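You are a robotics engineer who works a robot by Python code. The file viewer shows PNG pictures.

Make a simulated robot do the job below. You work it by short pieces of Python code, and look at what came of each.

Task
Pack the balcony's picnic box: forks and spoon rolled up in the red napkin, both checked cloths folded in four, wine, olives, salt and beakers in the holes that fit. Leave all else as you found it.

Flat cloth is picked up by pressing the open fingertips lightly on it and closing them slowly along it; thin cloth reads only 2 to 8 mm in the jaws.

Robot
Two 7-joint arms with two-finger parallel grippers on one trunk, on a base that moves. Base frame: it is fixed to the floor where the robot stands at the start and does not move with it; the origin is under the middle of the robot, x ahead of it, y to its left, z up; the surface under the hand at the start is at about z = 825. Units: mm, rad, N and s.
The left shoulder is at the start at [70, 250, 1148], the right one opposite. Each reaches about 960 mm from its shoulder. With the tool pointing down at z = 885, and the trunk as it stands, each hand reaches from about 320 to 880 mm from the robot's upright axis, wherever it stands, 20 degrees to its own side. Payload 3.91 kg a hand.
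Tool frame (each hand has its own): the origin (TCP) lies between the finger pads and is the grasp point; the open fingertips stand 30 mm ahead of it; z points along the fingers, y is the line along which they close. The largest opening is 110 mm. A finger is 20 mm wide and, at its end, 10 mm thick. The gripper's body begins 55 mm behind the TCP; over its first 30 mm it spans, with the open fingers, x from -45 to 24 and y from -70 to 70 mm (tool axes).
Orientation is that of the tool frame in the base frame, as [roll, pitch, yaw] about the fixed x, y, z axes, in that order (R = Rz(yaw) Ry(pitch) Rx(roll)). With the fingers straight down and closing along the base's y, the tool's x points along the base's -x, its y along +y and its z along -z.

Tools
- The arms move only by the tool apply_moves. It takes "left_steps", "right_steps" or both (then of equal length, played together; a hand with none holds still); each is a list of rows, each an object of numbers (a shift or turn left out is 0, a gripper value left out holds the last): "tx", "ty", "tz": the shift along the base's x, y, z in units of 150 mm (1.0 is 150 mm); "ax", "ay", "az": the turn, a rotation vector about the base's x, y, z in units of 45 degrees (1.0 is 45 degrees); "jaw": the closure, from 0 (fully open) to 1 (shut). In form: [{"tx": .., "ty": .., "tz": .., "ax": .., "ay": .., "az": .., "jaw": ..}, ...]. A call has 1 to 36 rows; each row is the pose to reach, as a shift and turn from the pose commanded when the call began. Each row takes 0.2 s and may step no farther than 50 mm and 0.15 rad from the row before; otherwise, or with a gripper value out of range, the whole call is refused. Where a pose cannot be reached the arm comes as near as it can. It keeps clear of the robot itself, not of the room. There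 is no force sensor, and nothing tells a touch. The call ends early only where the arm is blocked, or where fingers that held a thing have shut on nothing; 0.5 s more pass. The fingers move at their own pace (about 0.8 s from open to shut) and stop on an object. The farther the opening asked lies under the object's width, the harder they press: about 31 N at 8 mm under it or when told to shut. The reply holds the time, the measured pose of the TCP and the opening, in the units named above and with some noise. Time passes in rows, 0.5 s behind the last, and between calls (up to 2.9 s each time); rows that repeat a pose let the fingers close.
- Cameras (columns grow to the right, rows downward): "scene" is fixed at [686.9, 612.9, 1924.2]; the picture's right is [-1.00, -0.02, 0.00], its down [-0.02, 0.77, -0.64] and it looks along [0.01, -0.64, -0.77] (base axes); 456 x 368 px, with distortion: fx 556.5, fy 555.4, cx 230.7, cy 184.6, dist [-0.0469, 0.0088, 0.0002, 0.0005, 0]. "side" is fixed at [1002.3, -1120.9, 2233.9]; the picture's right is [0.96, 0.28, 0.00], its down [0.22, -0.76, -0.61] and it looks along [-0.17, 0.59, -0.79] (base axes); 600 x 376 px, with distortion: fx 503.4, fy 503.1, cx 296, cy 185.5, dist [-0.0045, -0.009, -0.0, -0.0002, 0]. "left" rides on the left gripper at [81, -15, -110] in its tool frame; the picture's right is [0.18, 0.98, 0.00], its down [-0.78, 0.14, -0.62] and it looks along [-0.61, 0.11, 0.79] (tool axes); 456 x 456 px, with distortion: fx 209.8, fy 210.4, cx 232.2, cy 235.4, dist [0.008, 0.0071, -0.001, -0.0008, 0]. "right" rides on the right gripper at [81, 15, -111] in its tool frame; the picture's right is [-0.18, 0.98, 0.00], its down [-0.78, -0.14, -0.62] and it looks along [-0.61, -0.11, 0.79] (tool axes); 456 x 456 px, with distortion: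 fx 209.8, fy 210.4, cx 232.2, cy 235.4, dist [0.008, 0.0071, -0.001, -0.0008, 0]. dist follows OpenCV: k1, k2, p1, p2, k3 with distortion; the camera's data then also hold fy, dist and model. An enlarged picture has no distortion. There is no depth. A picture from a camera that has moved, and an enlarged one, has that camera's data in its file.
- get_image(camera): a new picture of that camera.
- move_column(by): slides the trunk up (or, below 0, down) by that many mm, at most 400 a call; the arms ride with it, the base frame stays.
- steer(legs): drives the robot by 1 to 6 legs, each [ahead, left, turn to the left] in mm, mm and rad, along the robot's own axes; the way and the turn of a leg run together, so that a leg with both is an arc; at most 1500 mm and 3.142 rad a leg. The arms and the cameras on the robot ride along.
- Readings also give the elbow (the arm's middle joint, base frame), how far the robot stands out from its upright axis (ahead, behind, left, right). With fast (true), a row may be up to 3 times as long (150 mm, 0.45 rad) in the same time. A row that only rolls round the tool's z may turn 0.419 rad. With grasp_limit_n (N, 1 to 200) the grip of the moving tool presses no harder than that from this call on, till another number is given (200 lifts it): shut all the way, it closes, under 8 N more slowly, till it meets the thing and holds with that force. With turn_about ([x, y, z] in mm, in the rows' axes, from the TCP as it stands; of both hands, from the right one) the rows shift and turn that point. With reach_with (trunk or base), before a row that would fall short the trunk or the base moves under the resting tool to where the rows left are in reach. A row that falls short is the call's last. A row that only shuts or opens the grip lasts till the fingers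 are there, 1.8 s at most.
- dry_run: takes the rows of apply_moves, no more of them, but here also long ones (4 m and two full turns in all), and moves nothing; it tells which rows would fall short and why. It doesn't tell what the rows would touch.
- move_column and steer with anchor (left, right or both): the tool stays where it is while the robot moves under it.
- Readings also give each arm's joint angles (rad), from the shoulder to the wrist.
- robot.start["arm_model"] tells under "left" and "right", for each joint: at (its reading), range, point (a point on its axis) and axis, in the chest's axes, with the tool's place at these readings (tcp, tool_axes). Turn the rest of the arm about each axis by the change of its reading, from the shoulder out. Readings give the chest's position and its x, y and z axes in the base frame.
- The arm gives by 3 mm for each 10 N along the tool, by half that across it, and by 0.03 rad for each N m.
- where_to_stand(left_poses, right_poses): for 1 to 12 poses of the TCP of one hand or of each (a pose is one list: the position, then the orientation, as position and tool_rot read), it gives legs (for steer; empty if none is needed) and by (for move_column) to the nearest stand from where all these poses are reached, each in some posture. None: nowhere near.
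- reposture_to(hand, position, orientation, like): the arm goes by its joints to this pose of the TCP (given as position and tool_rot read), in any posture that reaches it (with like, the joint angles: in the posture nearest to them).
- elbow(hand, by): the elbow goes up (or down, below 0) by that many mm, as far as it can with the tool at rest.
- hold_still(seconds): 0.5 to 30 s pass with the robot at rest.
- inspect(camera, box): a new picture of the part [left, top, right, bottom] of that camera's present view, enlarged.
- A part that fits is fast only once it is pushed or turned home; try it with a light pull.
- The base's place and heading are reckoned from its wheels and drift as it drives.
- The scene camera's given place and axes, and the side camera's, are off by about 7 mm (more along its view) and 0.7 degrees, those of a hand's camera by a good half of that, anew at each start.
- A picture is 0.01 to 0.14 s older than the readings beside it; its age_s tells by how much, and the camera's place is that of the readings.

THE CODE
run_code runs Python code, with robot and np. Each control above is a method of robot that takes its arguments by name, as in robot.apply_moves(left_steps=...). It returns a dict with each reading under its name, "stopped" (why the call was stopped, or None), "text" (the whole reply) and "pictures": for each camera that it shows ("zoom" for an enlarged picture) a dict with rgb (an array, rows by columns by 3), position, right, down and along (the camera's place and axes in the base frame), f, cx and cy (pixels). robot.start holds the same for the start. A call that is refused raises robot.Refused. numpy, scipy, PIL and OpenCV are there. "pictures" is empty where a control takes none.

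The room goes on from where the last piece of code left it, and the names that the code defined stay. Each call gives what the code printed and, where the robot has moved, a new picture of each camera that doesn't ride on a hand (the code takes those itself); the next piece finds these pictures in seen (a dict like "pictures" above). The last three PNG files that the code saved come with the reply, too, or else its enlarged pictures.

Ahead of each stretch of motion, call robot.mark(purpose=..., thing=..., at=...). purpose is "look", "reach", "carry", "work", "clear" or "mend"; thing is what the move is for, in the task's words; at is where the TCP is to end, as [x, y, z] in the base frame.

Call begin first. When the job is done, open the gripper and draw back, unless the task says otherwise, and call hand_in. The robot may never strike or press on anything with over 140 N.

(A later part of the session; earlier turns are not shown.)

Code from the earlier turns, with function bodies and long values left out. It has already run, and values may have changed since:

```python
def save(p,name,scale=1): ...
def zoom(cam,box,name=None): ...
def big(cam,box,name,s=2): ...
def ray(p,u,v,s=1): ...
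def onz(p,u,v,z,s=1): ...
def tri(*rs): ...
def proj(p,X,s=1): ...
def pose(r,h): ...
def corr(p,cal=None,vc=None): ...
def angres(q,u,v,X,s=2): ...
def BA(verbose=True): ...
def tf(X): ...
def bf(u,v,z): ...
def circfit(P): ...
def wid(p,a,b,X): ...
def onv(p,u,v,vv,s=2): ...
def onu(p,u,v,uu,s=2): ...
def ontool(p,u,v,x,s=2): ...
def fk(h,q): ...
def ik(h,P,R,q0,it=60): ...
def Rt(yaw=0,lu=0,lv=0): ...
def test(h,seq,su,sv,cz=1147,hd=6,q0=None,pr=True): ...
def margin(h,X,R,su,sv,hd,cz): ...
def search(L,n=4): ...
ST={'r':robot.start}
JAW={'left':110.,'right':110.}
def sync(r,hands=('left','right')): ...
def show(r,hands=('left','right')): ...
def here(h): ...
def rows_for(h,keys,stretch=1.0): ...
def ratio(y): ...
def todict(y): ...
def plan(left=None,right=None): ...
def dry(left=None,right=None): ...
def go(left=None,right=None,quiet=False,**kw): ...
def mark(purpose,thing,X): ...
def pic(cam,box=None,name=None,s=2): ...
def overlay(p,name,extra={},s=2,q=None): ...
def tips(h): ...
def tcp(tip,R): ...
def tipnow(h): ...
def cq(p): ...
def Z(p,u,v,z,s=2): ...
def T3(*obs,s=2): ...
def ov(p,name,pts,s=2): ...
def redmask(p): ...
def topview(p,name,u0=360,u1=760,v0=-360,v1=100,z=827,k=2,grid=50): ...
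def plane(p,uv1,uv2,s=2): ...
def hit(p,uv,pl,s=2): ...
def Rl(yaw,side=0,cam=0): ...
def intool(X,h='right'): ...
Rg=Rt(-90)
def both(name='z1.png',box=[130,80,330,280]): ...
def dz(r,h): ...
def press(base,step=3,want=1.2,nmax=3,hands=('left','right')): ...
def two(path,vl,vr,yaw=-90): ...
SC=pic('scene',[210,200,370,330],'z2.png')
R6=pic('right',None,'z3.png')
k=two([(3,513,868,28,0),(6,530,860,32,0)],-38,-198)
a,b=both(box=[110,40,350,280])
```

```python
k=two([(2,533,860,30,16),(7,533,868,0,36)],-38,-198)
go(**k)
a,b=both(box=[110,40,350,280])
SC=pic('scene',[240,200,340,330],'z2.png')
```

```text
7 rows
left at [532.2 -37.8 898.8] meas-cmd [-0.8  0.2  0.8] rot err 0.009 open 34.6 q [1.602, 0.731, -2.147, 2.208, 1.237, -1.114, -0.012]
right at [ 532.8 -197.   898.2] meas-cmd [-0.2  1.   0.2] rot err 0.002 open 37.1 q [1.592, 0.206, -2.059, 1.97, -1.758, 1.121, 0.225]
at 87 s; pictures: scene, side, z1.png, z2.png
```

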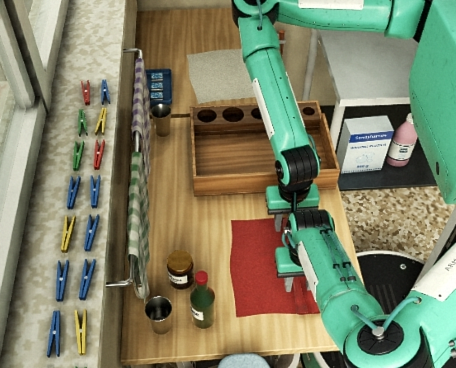

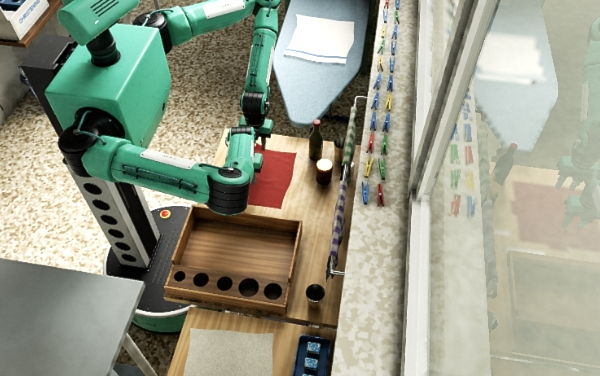

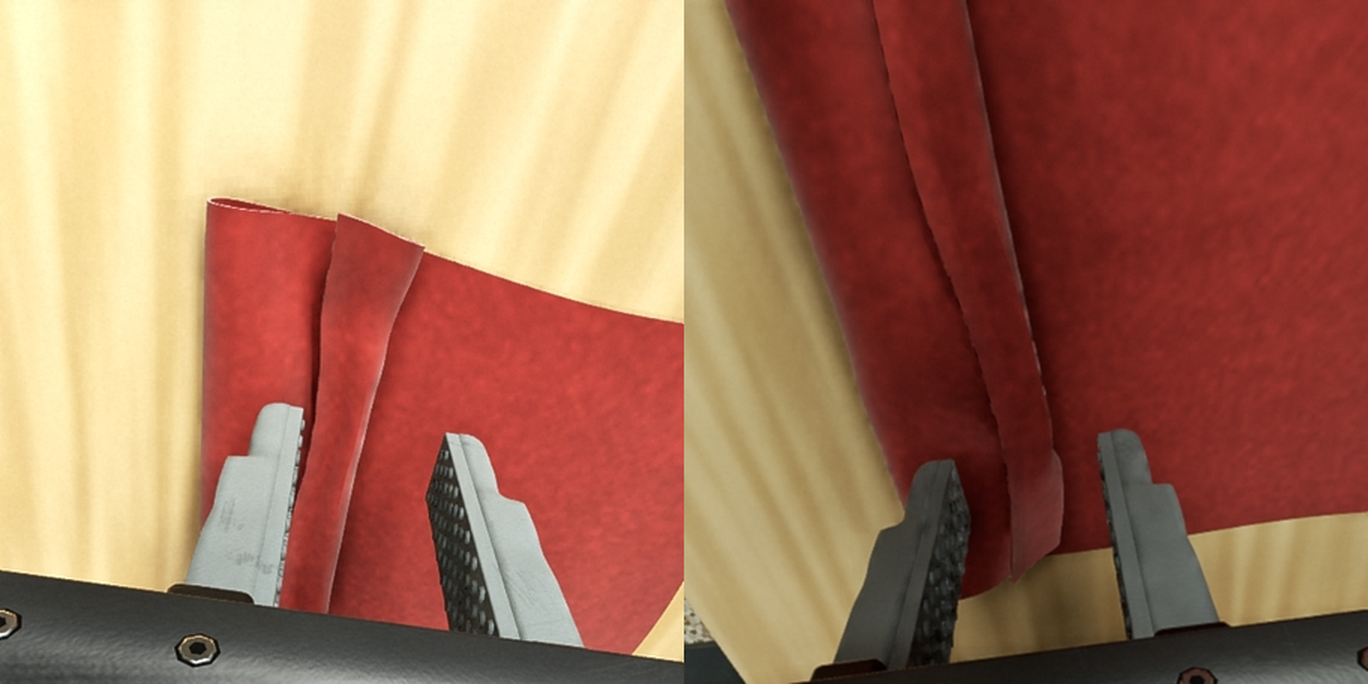

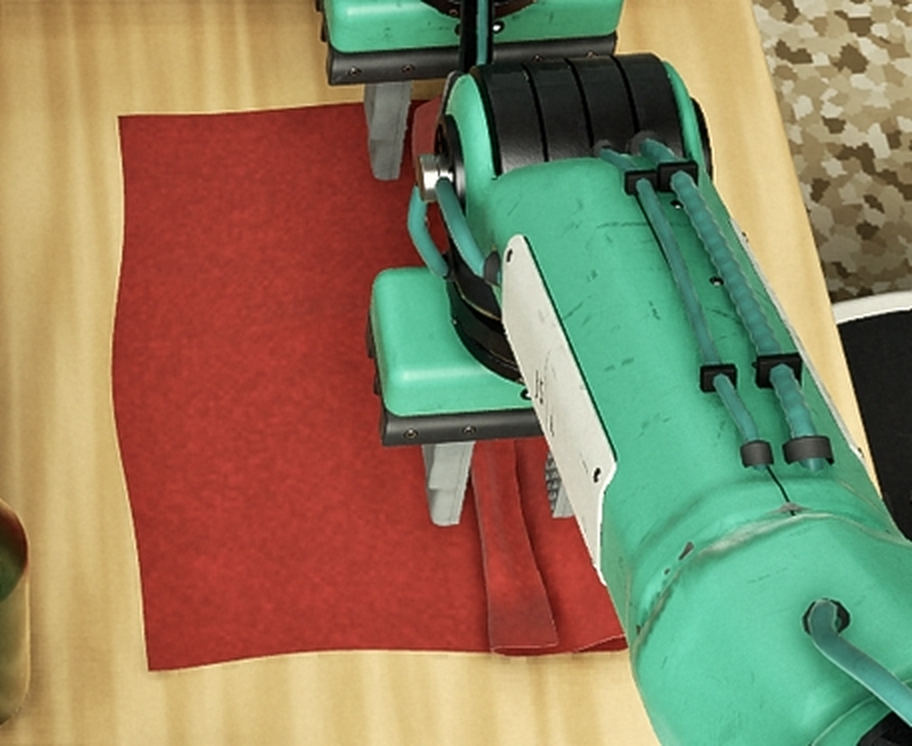

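```python
print(tipnow('left'),tipnow('right'),JAW,ST['r']['clock'])
k=4/3
print('hem fold L',T3((a,424*k,245*k),(SC,490,650)),'hem corner L',T3((a,338*k,214*k),(SC,556,646)),'apex L',Z(a,207*k,203*k,830))
for uv in [(1062,460),(1058,548),(1018,270),(972,10)]: print('fold R',[Z(b,(uv[0]-684)*k,uv[1]*k,z) for z in (840,855)])
for uv in [(1012,580),(995,420),(920,210),(875,10)]: print('hem edge R',[Z(b,(uv[0]-684)*k,uv[1]*k,z) for z in (840,855)])
for uv in [(900,500),(850,380),(790,190),(728,5)]: print('back R',[Z(b,(uv[0]-684)*k,uv[1]*k,z) for z in (830,838)])
SD=pic('side',[215,150,305,215],'z1.png'); c=pic('right',[170,120,300,270],'z2.png')
```

```text
[533. -38. 868.] [ 533. -198.  868.] {'left': np.float64(36.0), 'right': np.float64(36.0)} 86.6
hem fold L (array([538.8,   7.3, 834.5]), [0.5, 0.5]) hem corner L (array([515.5,  12. , 844. ]), [0.4, 0.4]) apex L [481.7   6.4 830. ]
fold R [array([ 539.7, -209.6,  840. ]), array([ 540.4, -201.2,  855. ])]
fold R [array([ 533. , -244.2,  840. ]), array([ 534.3, -232.7,  855. ])]
fold R [array([ 536.9, -152.2,  840. ]), array([ 537.9, -149. ,  855. ])]
fold R [array([ 537.3, -101.2,  840. ]), array([ 538.2, -102.5,  855. ])]
hem edge R [array([ 514. , -255.8,  840. ]), array([ 517. , -243.3,  855. ])]
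hem edge R [array([ 521.8, -192.4,  840. ]), array([ 524.1, -185.5,  855. ])]
hem edge R [array([ 515.9, -134.4,  840. ]), array([ 518.7, -132.8,  855. ])]
hem edge R [array([517.4, -97.5, 840. ]), array([520.1, -99.1, 855. ])]
back R [array([ 480.6, -220.7,  830. ]), array([ 483.6, -216. ,  838. ])]
back R [array([ 479.3, -175.9,  830. ]), array([ 482.3, -173.2,  838. ])]
back R [array([ 482.5, -125.2,  830. ]), array([ 485.4, -124.8,  838. ])]
back R [array([484. , -89.8, 830. ]), array([486.9, -91. , 838. ])]
at 87 s; pictures: z1.png, z2.png
```

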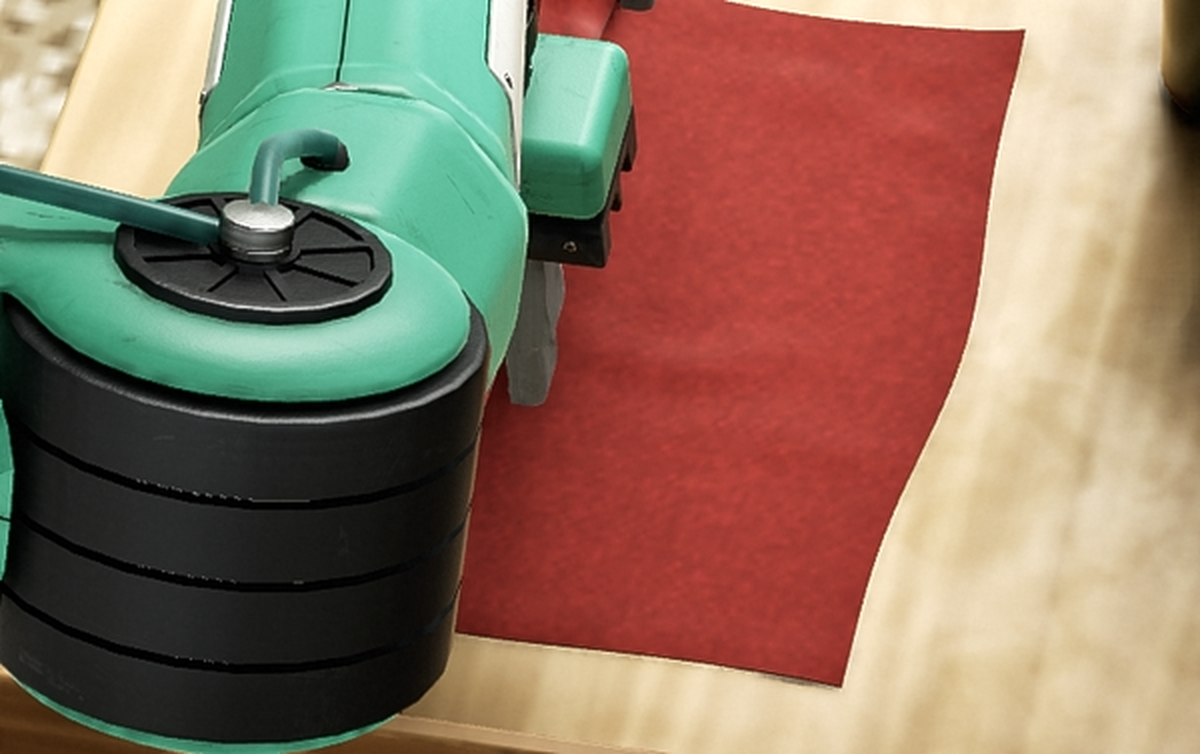

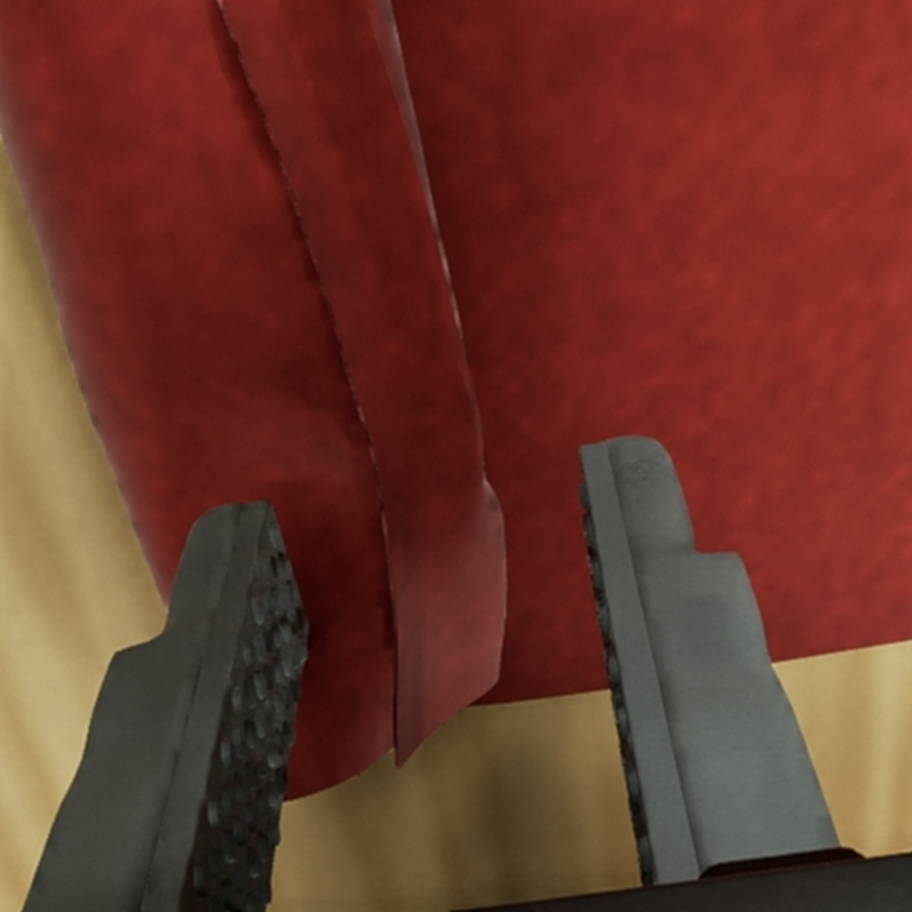

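```python
mark('reach','red napkin',(640,-198,851))
kl=[(4,(625,-38,890),Rg,34),(7,(648,-38,866),Rg,34),(9,(648,-38,857),Rg,34)]
kr=[(4,(618,-198,890),Rg,34),(7,(639,-198,866),Rg,34),(9,(639,-198,857),Rg,34)]
r=go(left=kl,right=kr)
a,b=both()
base={h:dz(r,h) for h in('left','right')}
```

```text
9 rows
left at [647.3 -37.1 856.8] meas-cmd [-0.7  0.9 -0.2] rot err 0.007 open 34.6 q [1.536, 0.634, -2.101, 1.826, 1.388, -1.044, -0.311]
right at [ 639.6 -197.   857.2] meas-cmd [0.6 1.  0.2] rot err 0.004 open 33.9 q [1.513, 0.192, -2.051, 1.63, -1.67, 1.089, -0.103]
at 89 s; pictures: scene, side, z1.png
```

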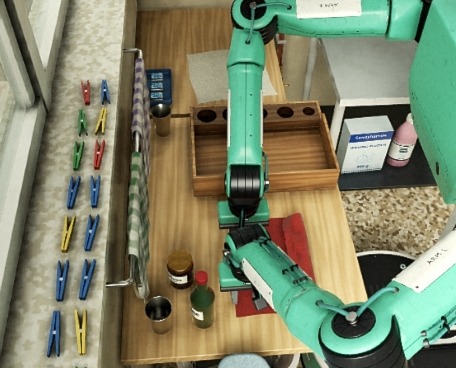

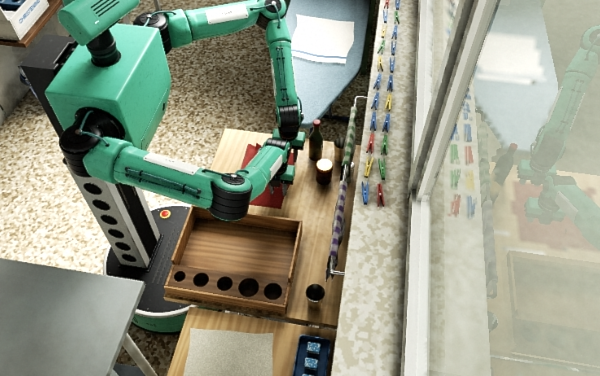

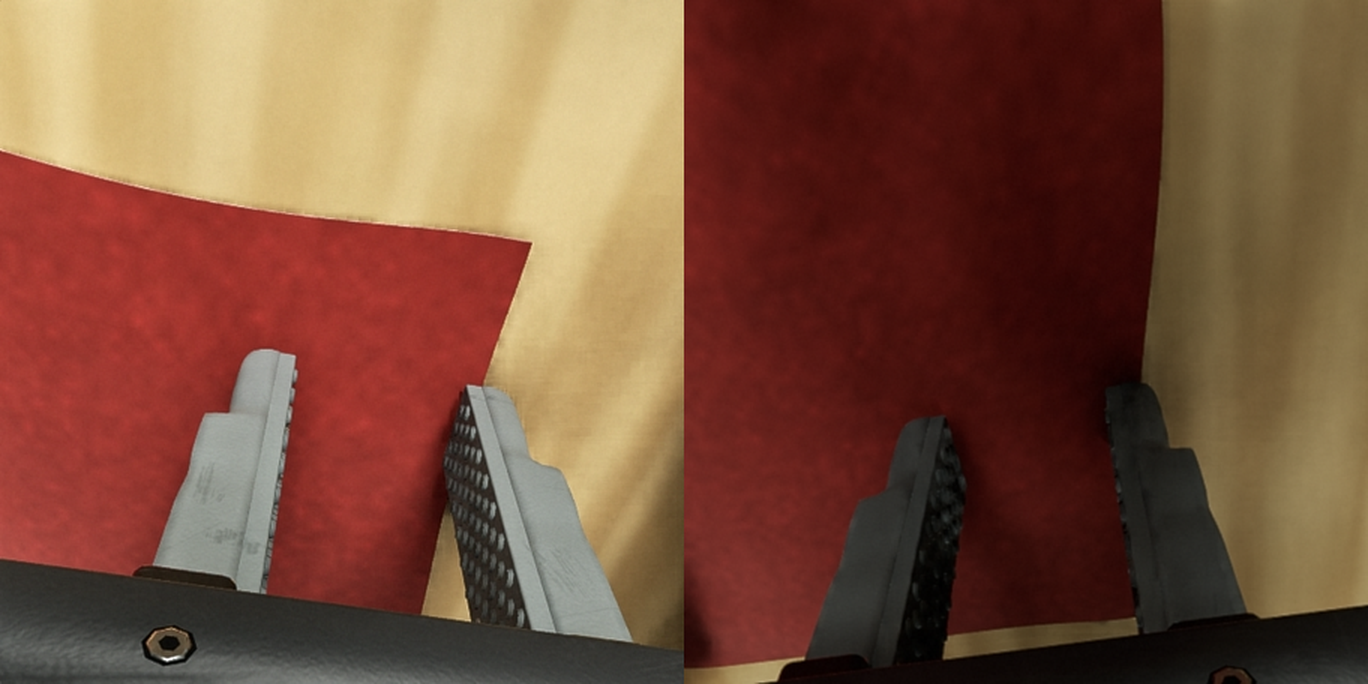

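```python
r=go(left=[(1,(647,-38,852.5),Rg,34)],right=[(1,(641,-198,852),Rg,34)],quiet=True)
print({h:round(dz(r,h)-base[h],1) for h in base})
need=[h for h in base if dz(r,h)-base[h]<1.0]
if need: r=press(base,step=2,want=1.0,nmax=2,hands=need)
mark('work','red napkin',(631,-198,852))
k={h:[(6,here(h)-[10,0,0],Rg,5),(7,None,None,0)] for h in base}
r=go(**k)
a,b=both()
```

```text
{'left': np.float64(2.8), 'right': np.float64(1.8)}
7 rows
left at [636.7 -37.5 855.4] meas-cmd [-0.3  0.5  2.9] rot err 0.010 open 7.0 q [1.531, 0.644, -2.107, 1.859, 1.354, -1.038, -0.279]
right at [ 631.5 -196.9  854.1] meas-cmd [0.5 1.1 2.1] rot err 0.003 open 7.0 q [1.508, 0.194, -2.054, 1.649, -1.688, 1.082, -0.08]
at 96 s; pictures: scene, side, z1.png
```

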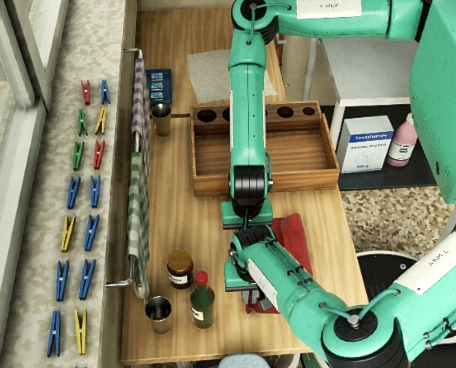

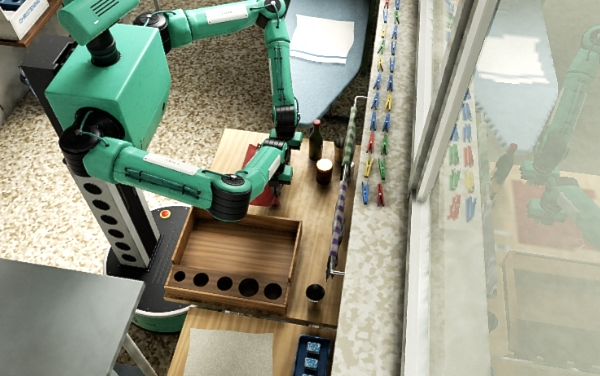

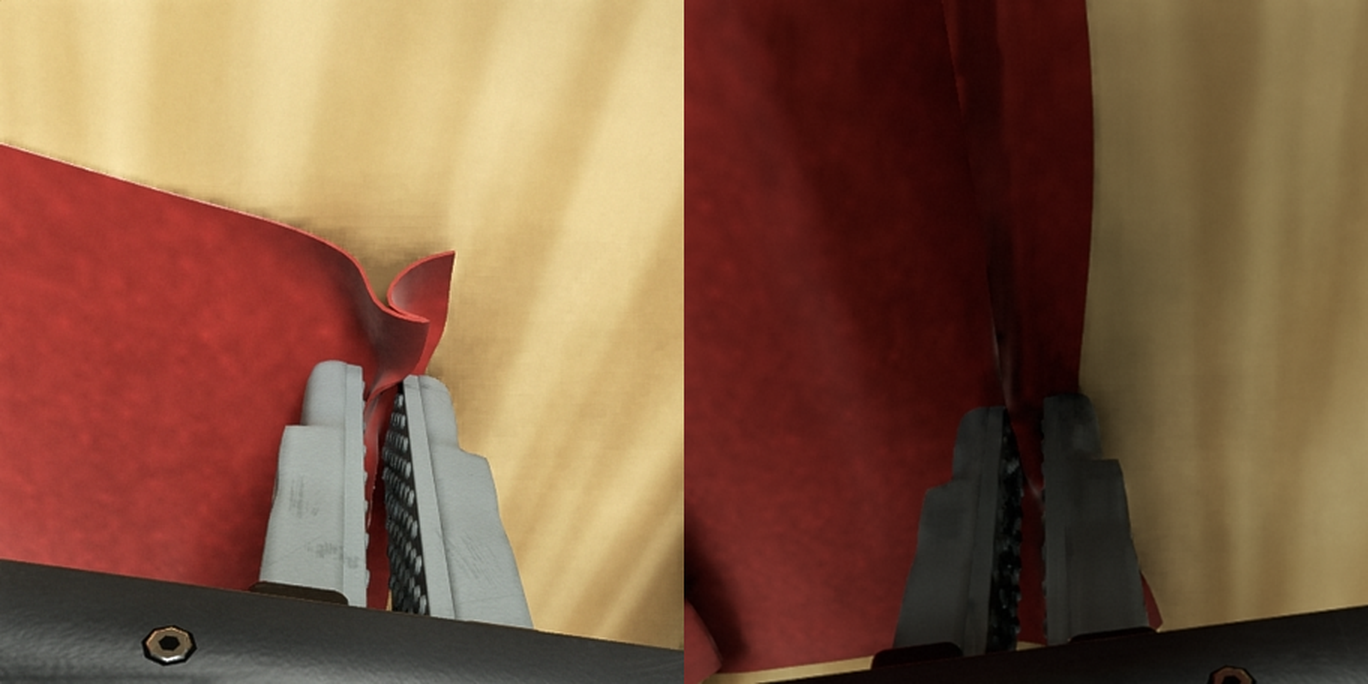

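```python
k=two([(3,620,855,0,0),(7,578,893,-4,0),(11,528,900,-9,0),(15,488,884,-14,0)],-38,-198)
dry(**k)
mark('work','red napkin',(460,-198,880))
go(**k)
a,b=both(box=[110,40,350,280])
SC=pic('scene',[240,200,340,330],'z2.png'); SD=pic('side',[215,140,305,215],'z3.png')
```

```text
15 rows: every row is in reach
15 rows
left at [480.2 -37.  913.9] meas-cmd [-0.5  1.   0.8] rot err 0.010 open 6.7 q [1.555, 0.749, -2.185, 2.459, 0.808, -1.267, 0.333]
right at [ 481.2 -197.1  912.6] meas-cmd [ 0.5  0.9 -0.5] rot err 0.004 open 7.0 q [1.623, 0.115, -2.105, 2.189, -2.072, 1.255, 0.628]
at 100 s; pictures: scene, side, z1.png, z2.png, z3.png
```

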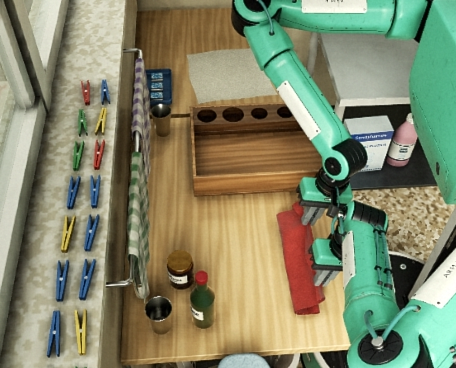

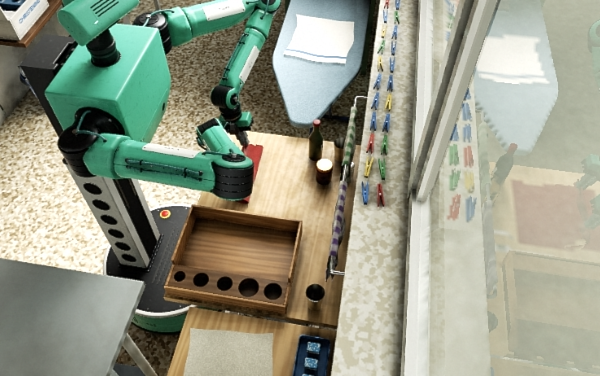

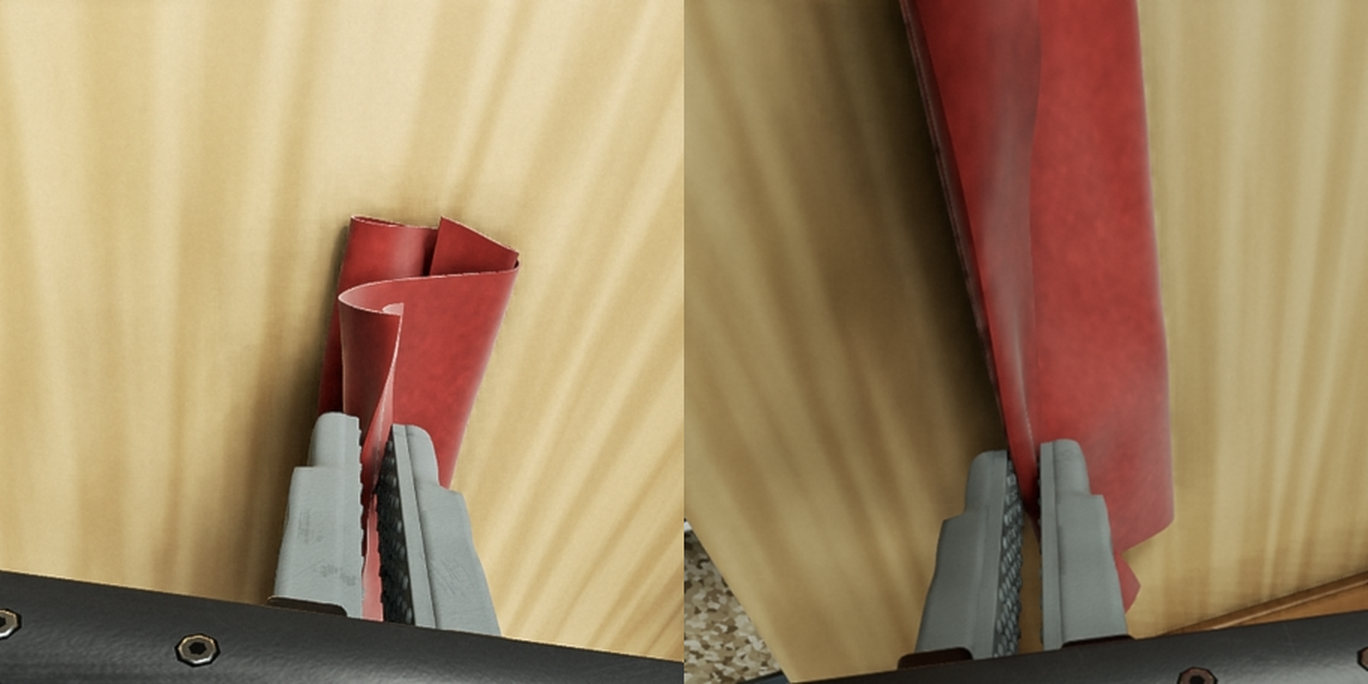

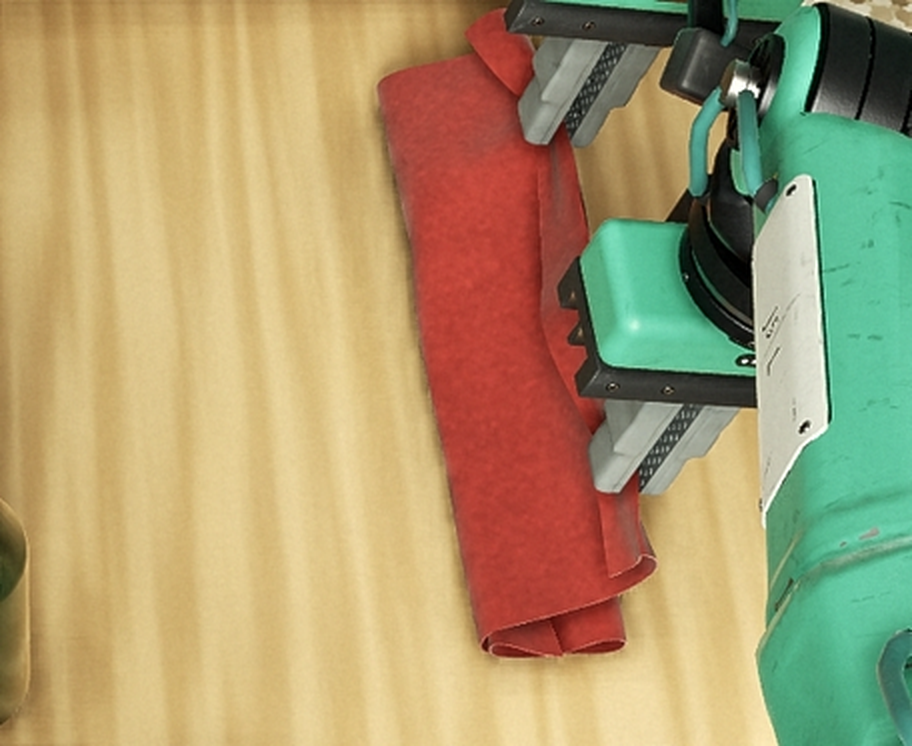

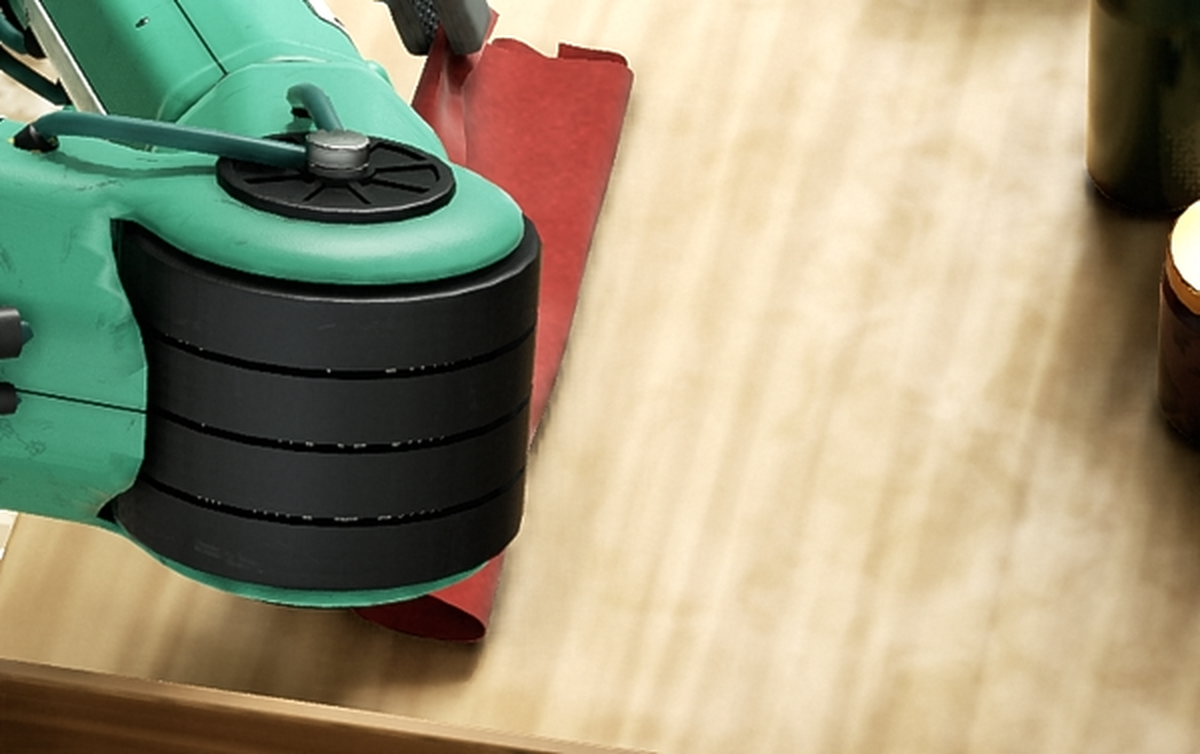

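```python
Ra=Rt(-90,-14); Rb=Rt(-90,-20)
kl=[(3,tcp((470,-38,866),Ra),Ra,0),(7,tcp((452,-38,836),Ra),Ra,0)]
kr=[(3,tcp((476,-198,875),Rb),Rb,0),(7,tcp((464,-198,856),Rb),Rb,0)]
dry(left=kl,right=kr)
go(left=kl,right=kr)
a,b=both(box=[110,40,350,280])
SC=pic('scene',[240,200,340,330],'z2.png')
```

```text
7 rows: every row is in reach
7 rows
left at [444.3 -38.  866.3] meas-cmd [-0.4 -0.   1.2] rot err 0.010 open 6.7 q [1.361, 0.737, -2.201, 2.449, 0.606, -1.323, 0.396]
right at [ 454.5 -197.3  884.1] meas-cmd [ 0.8  0.7 -0.1] rot err 0.005 open 7.0 q [1.552, 0.031, -2.185, 2.22, -2.257, 1.349, 0.805]
at 102 s; pictures: scene, side, z1.png, z2.png
```

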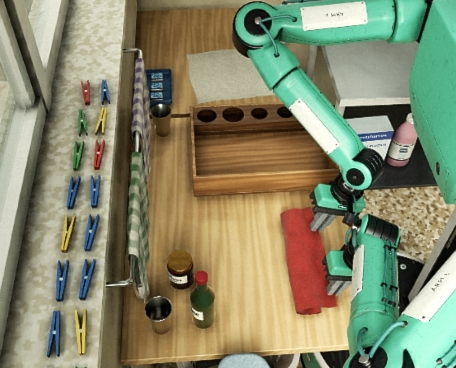

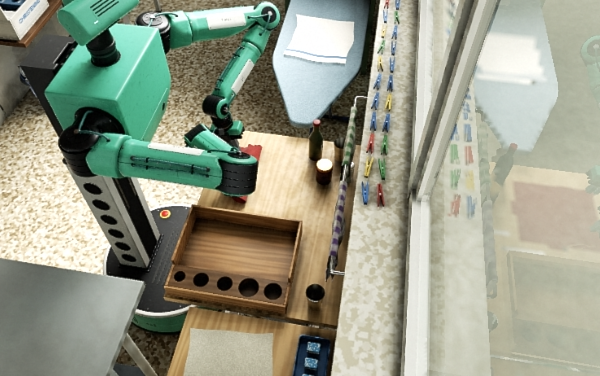

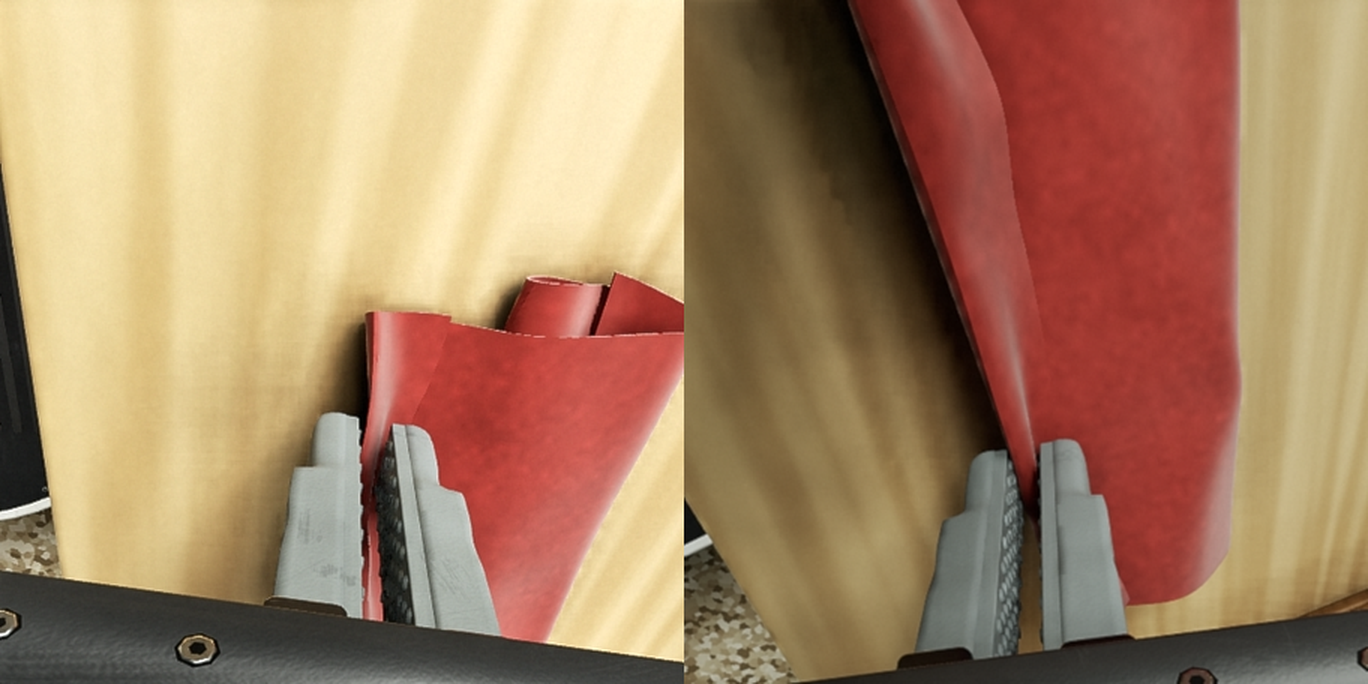

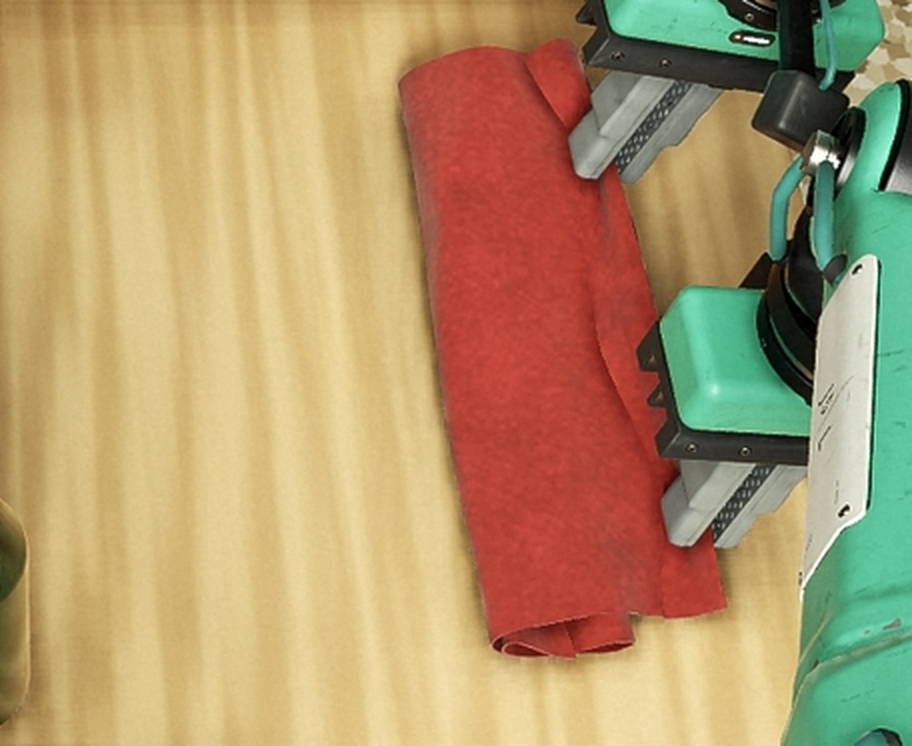

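```python
kl=[(2,tcp((447,-38,836),Rt(-90,-10)),Rt(-90,-10),18),(5,tcp((448,-38,838),Rg),Rg,24)]
kr=[(2,tcp((459,-198,856),Rt(-90,-16)),Rt(-90,-16),18),(5,tcp((455,-198,856),Rg),Rg,24)]
go(left=kl,right=kr)
a,b=both(box=[110,40,350,280])
SC=pic('scene',[260,200,360,330],'z2.png')
```

```text
5 rows
left at [446.9 -37.3 868.8] meas-cmd [-1.1  0.7  0.8] rot err 0.006 open 23.7 q [1.433, 0.754, -2.159, 2.367, 0.977, -1.192, 0.201]
right at [ 455.7 -197.5  886.1] meas-cmd [0.7 0.5 0.1] rot err 0.007 open 24.3 q [1.552, 0.155, -2.096, 2.124, -1.888, 1.134, 0.463]
at 104 s; pictures: scene, side, z1.png, z2.png
```

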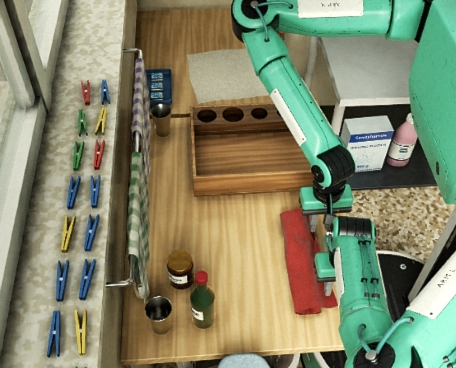

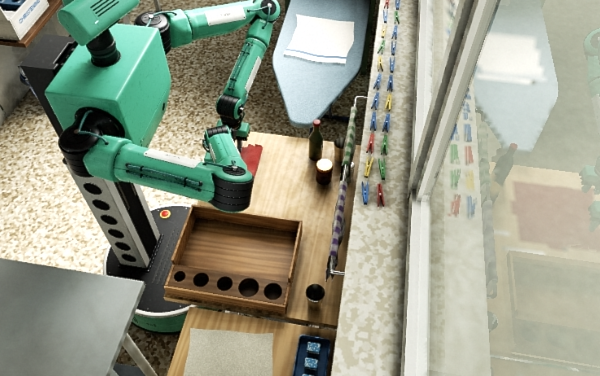

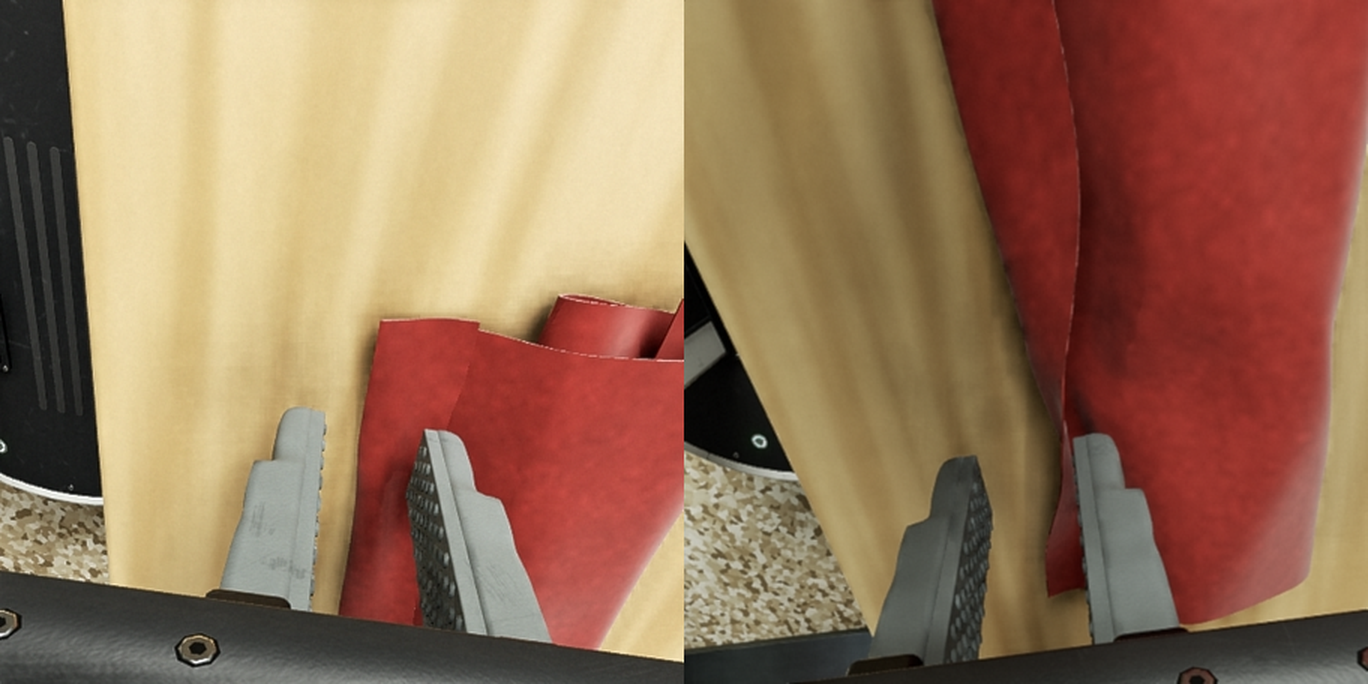

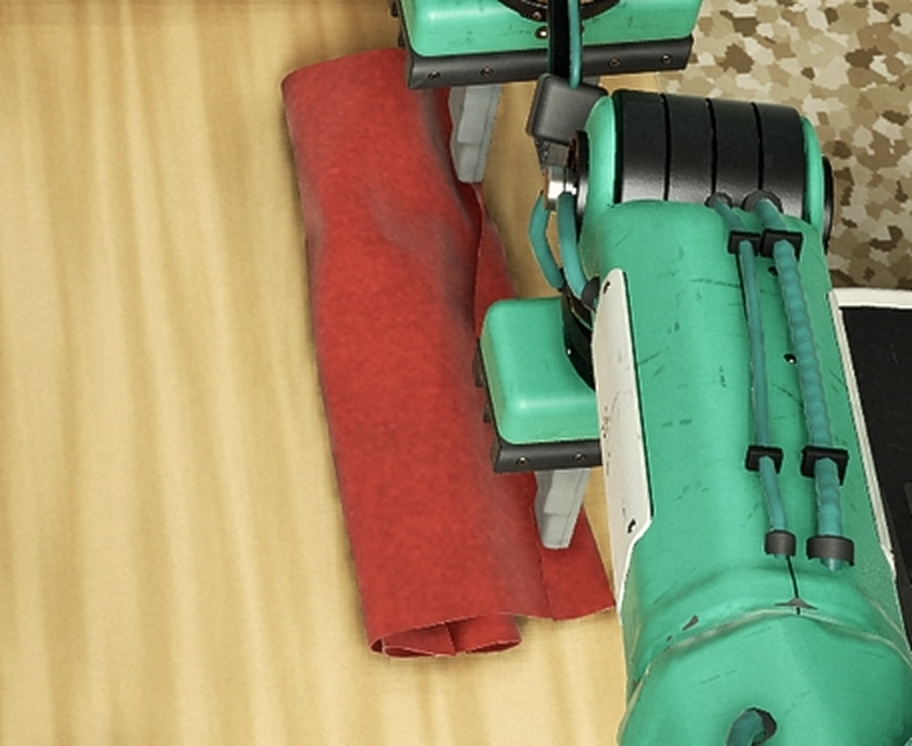

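```python
k=4/3
print('left hem edge',Z(a,478*k,322*k,830),Z(a,455*k,410*k,830),'fold',Z(a,360*k,450*k,828),'bundle back',Z(a,545*k,330*k,829))
kl=[(2,(457,-38,864),Rg,24),(4,(457,-38,857.5),Rg,24),(11,(405,-38,857),Rg,24),(13,(400,-38,875),Rg,24)]
kr=[(2,(455,-198,876),Rg,24),(4,(453,-198,866),Rg,24),(7,(437,-198,858),Rg,24),(11,(410,-198,856.5),Rg,24),(13,(405,-198,875),Rg,24)]
dry(left=kl,right=kr)
go(left=kl,right=kr)
a,b=both(box=[110,40,350,280])
SC=pic('scene',[260,200,360,330],'z2.png')
```

```text
left hem edge [466.7  -0.9 830. ] [467.8 -23.6 830. ] fold [445.7 -40.8 828. ] bundle back [483.5  -0.1 829. ]
13 rows: every row is in reach
13 rows
left at [398.6 -37.2 876.1] meas-cmd [-1.4  0.8  1.1] rot err 0.005 open 23.7 q [1.384, 0.749, -2.183, 2.478, 0.873, -1.26, 0.328]
right at [ 405.2 -197.8  875.1] meas-cmd [0.2 0.2 0.1] rot err 0.003 open 24.3 q [1.503, 0.096, -2.131, 2.199, -1.988, 1.169, 0.63]
at 107 s; pictures: scene, side, z1.png, z2.png
```

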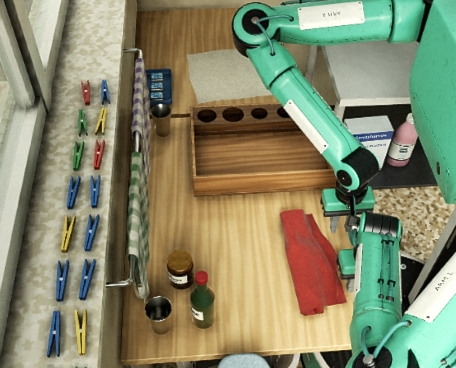

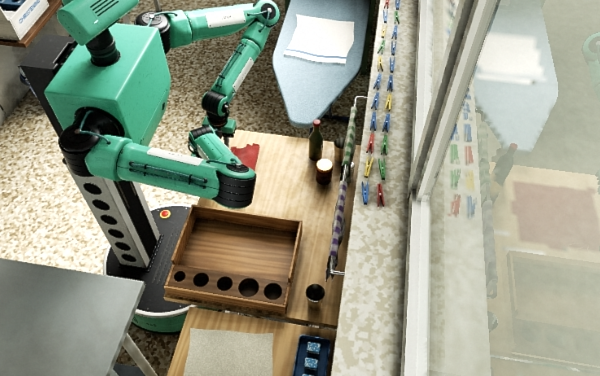

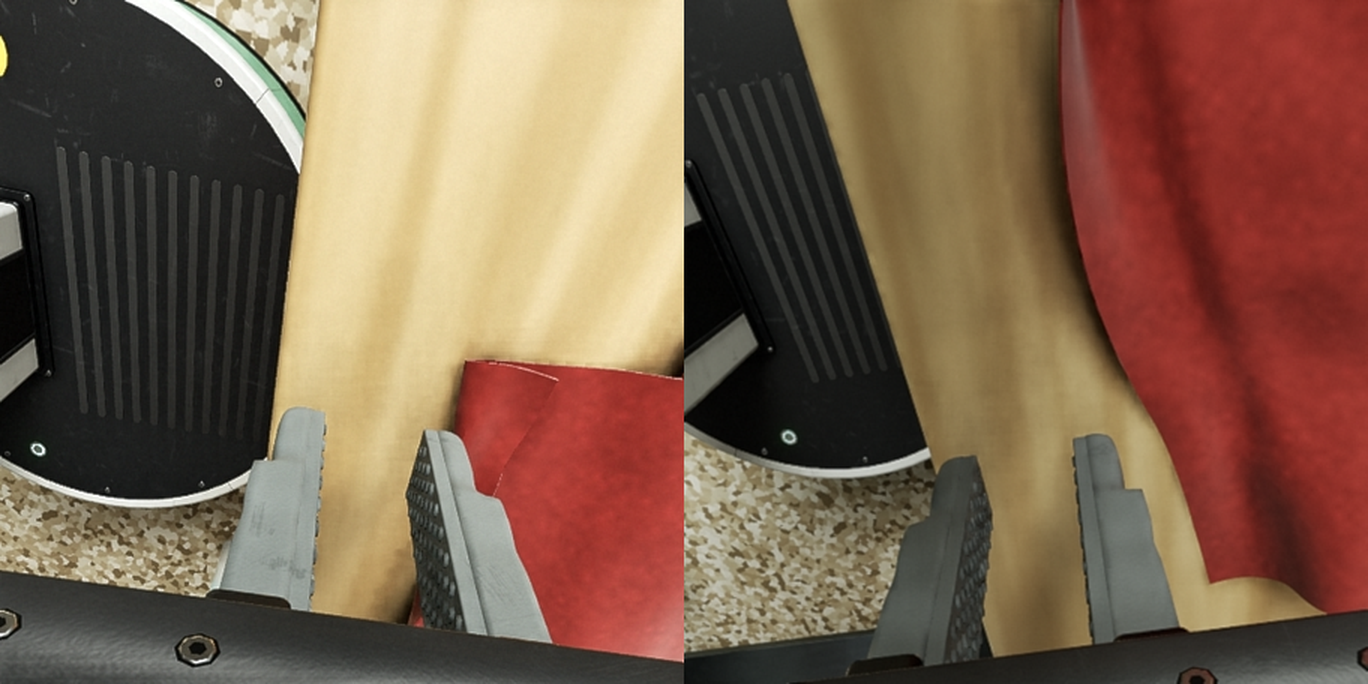

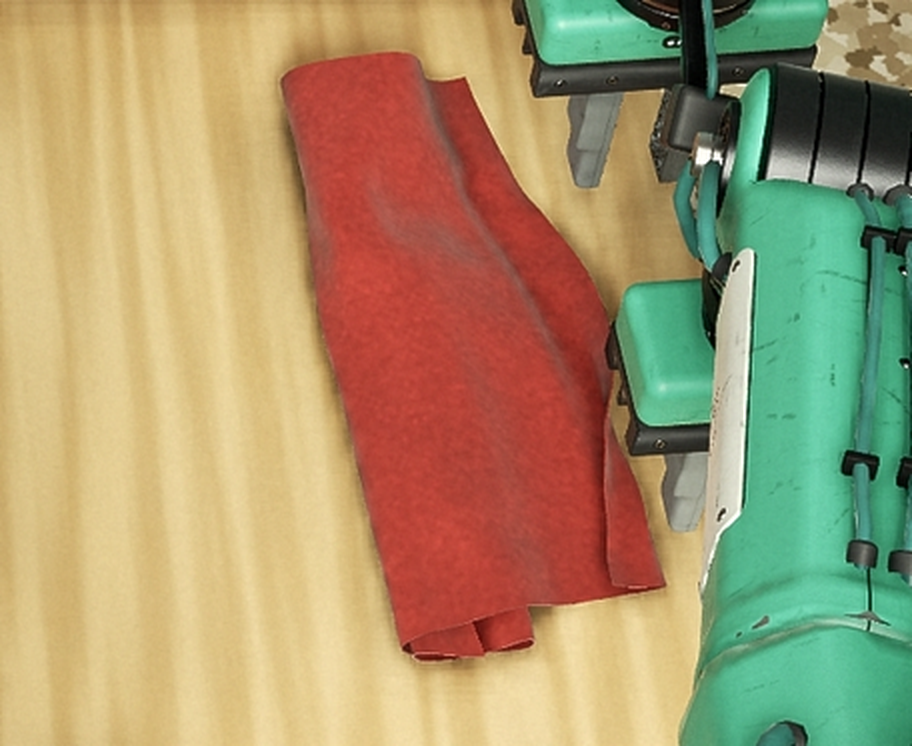

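```python
topview(SC,'z2.png',u0=380,u1=620,v0=-280,v1=30,z=830,k=3)
Rr=Rt(-88)
kl=[(4,(420,0,950),Rg,24),(12,(560,80,1110),Rt(-90,-12),30)]
kr=[(4,(425,-192,915),Rg,50),(12,(501,-130,905),Rr,78)]
dry(left=kl,right=kr)
mark('reach','napkin roll',(501,-130,857))
go(left=kl,right=kr)
R6=pic('right',[100,40,360,300],'z1.png')
SC=pic('scene',[260,200,360,330],'z3.png')
```

```text
12 rows: left hand would fall short: row 2, 3, 4, 5, 6, 7, 8, 9, 10 (row 2: joint 4 at its end (1 is at the shoulder); short by 7.0 mm and 0.0 rad; another posture of the arm reaches the last pose; with reach_with the robot looks for a place from which the rows are in reach)
12 rows
left at [406.3 -24.1 900.6] meas-cmd [-153.7 -104.1 -209.4] rot err 0.211 open 23.7 q [1.452, 0.812, -2.168, 2.517, 0.944, -1.262, 0.272]
right at [ 413.1 -195.7  896.8] meas-cmd [-87.9 -65.7  -8.2] rot err 0.031 open 36.2 q [1.543, 0.108, -2.087, 2.211, -1.925, 1.182, 0.6]
at 108 s; pictures: scene, side, z2.png, z1.png, z3.png
```

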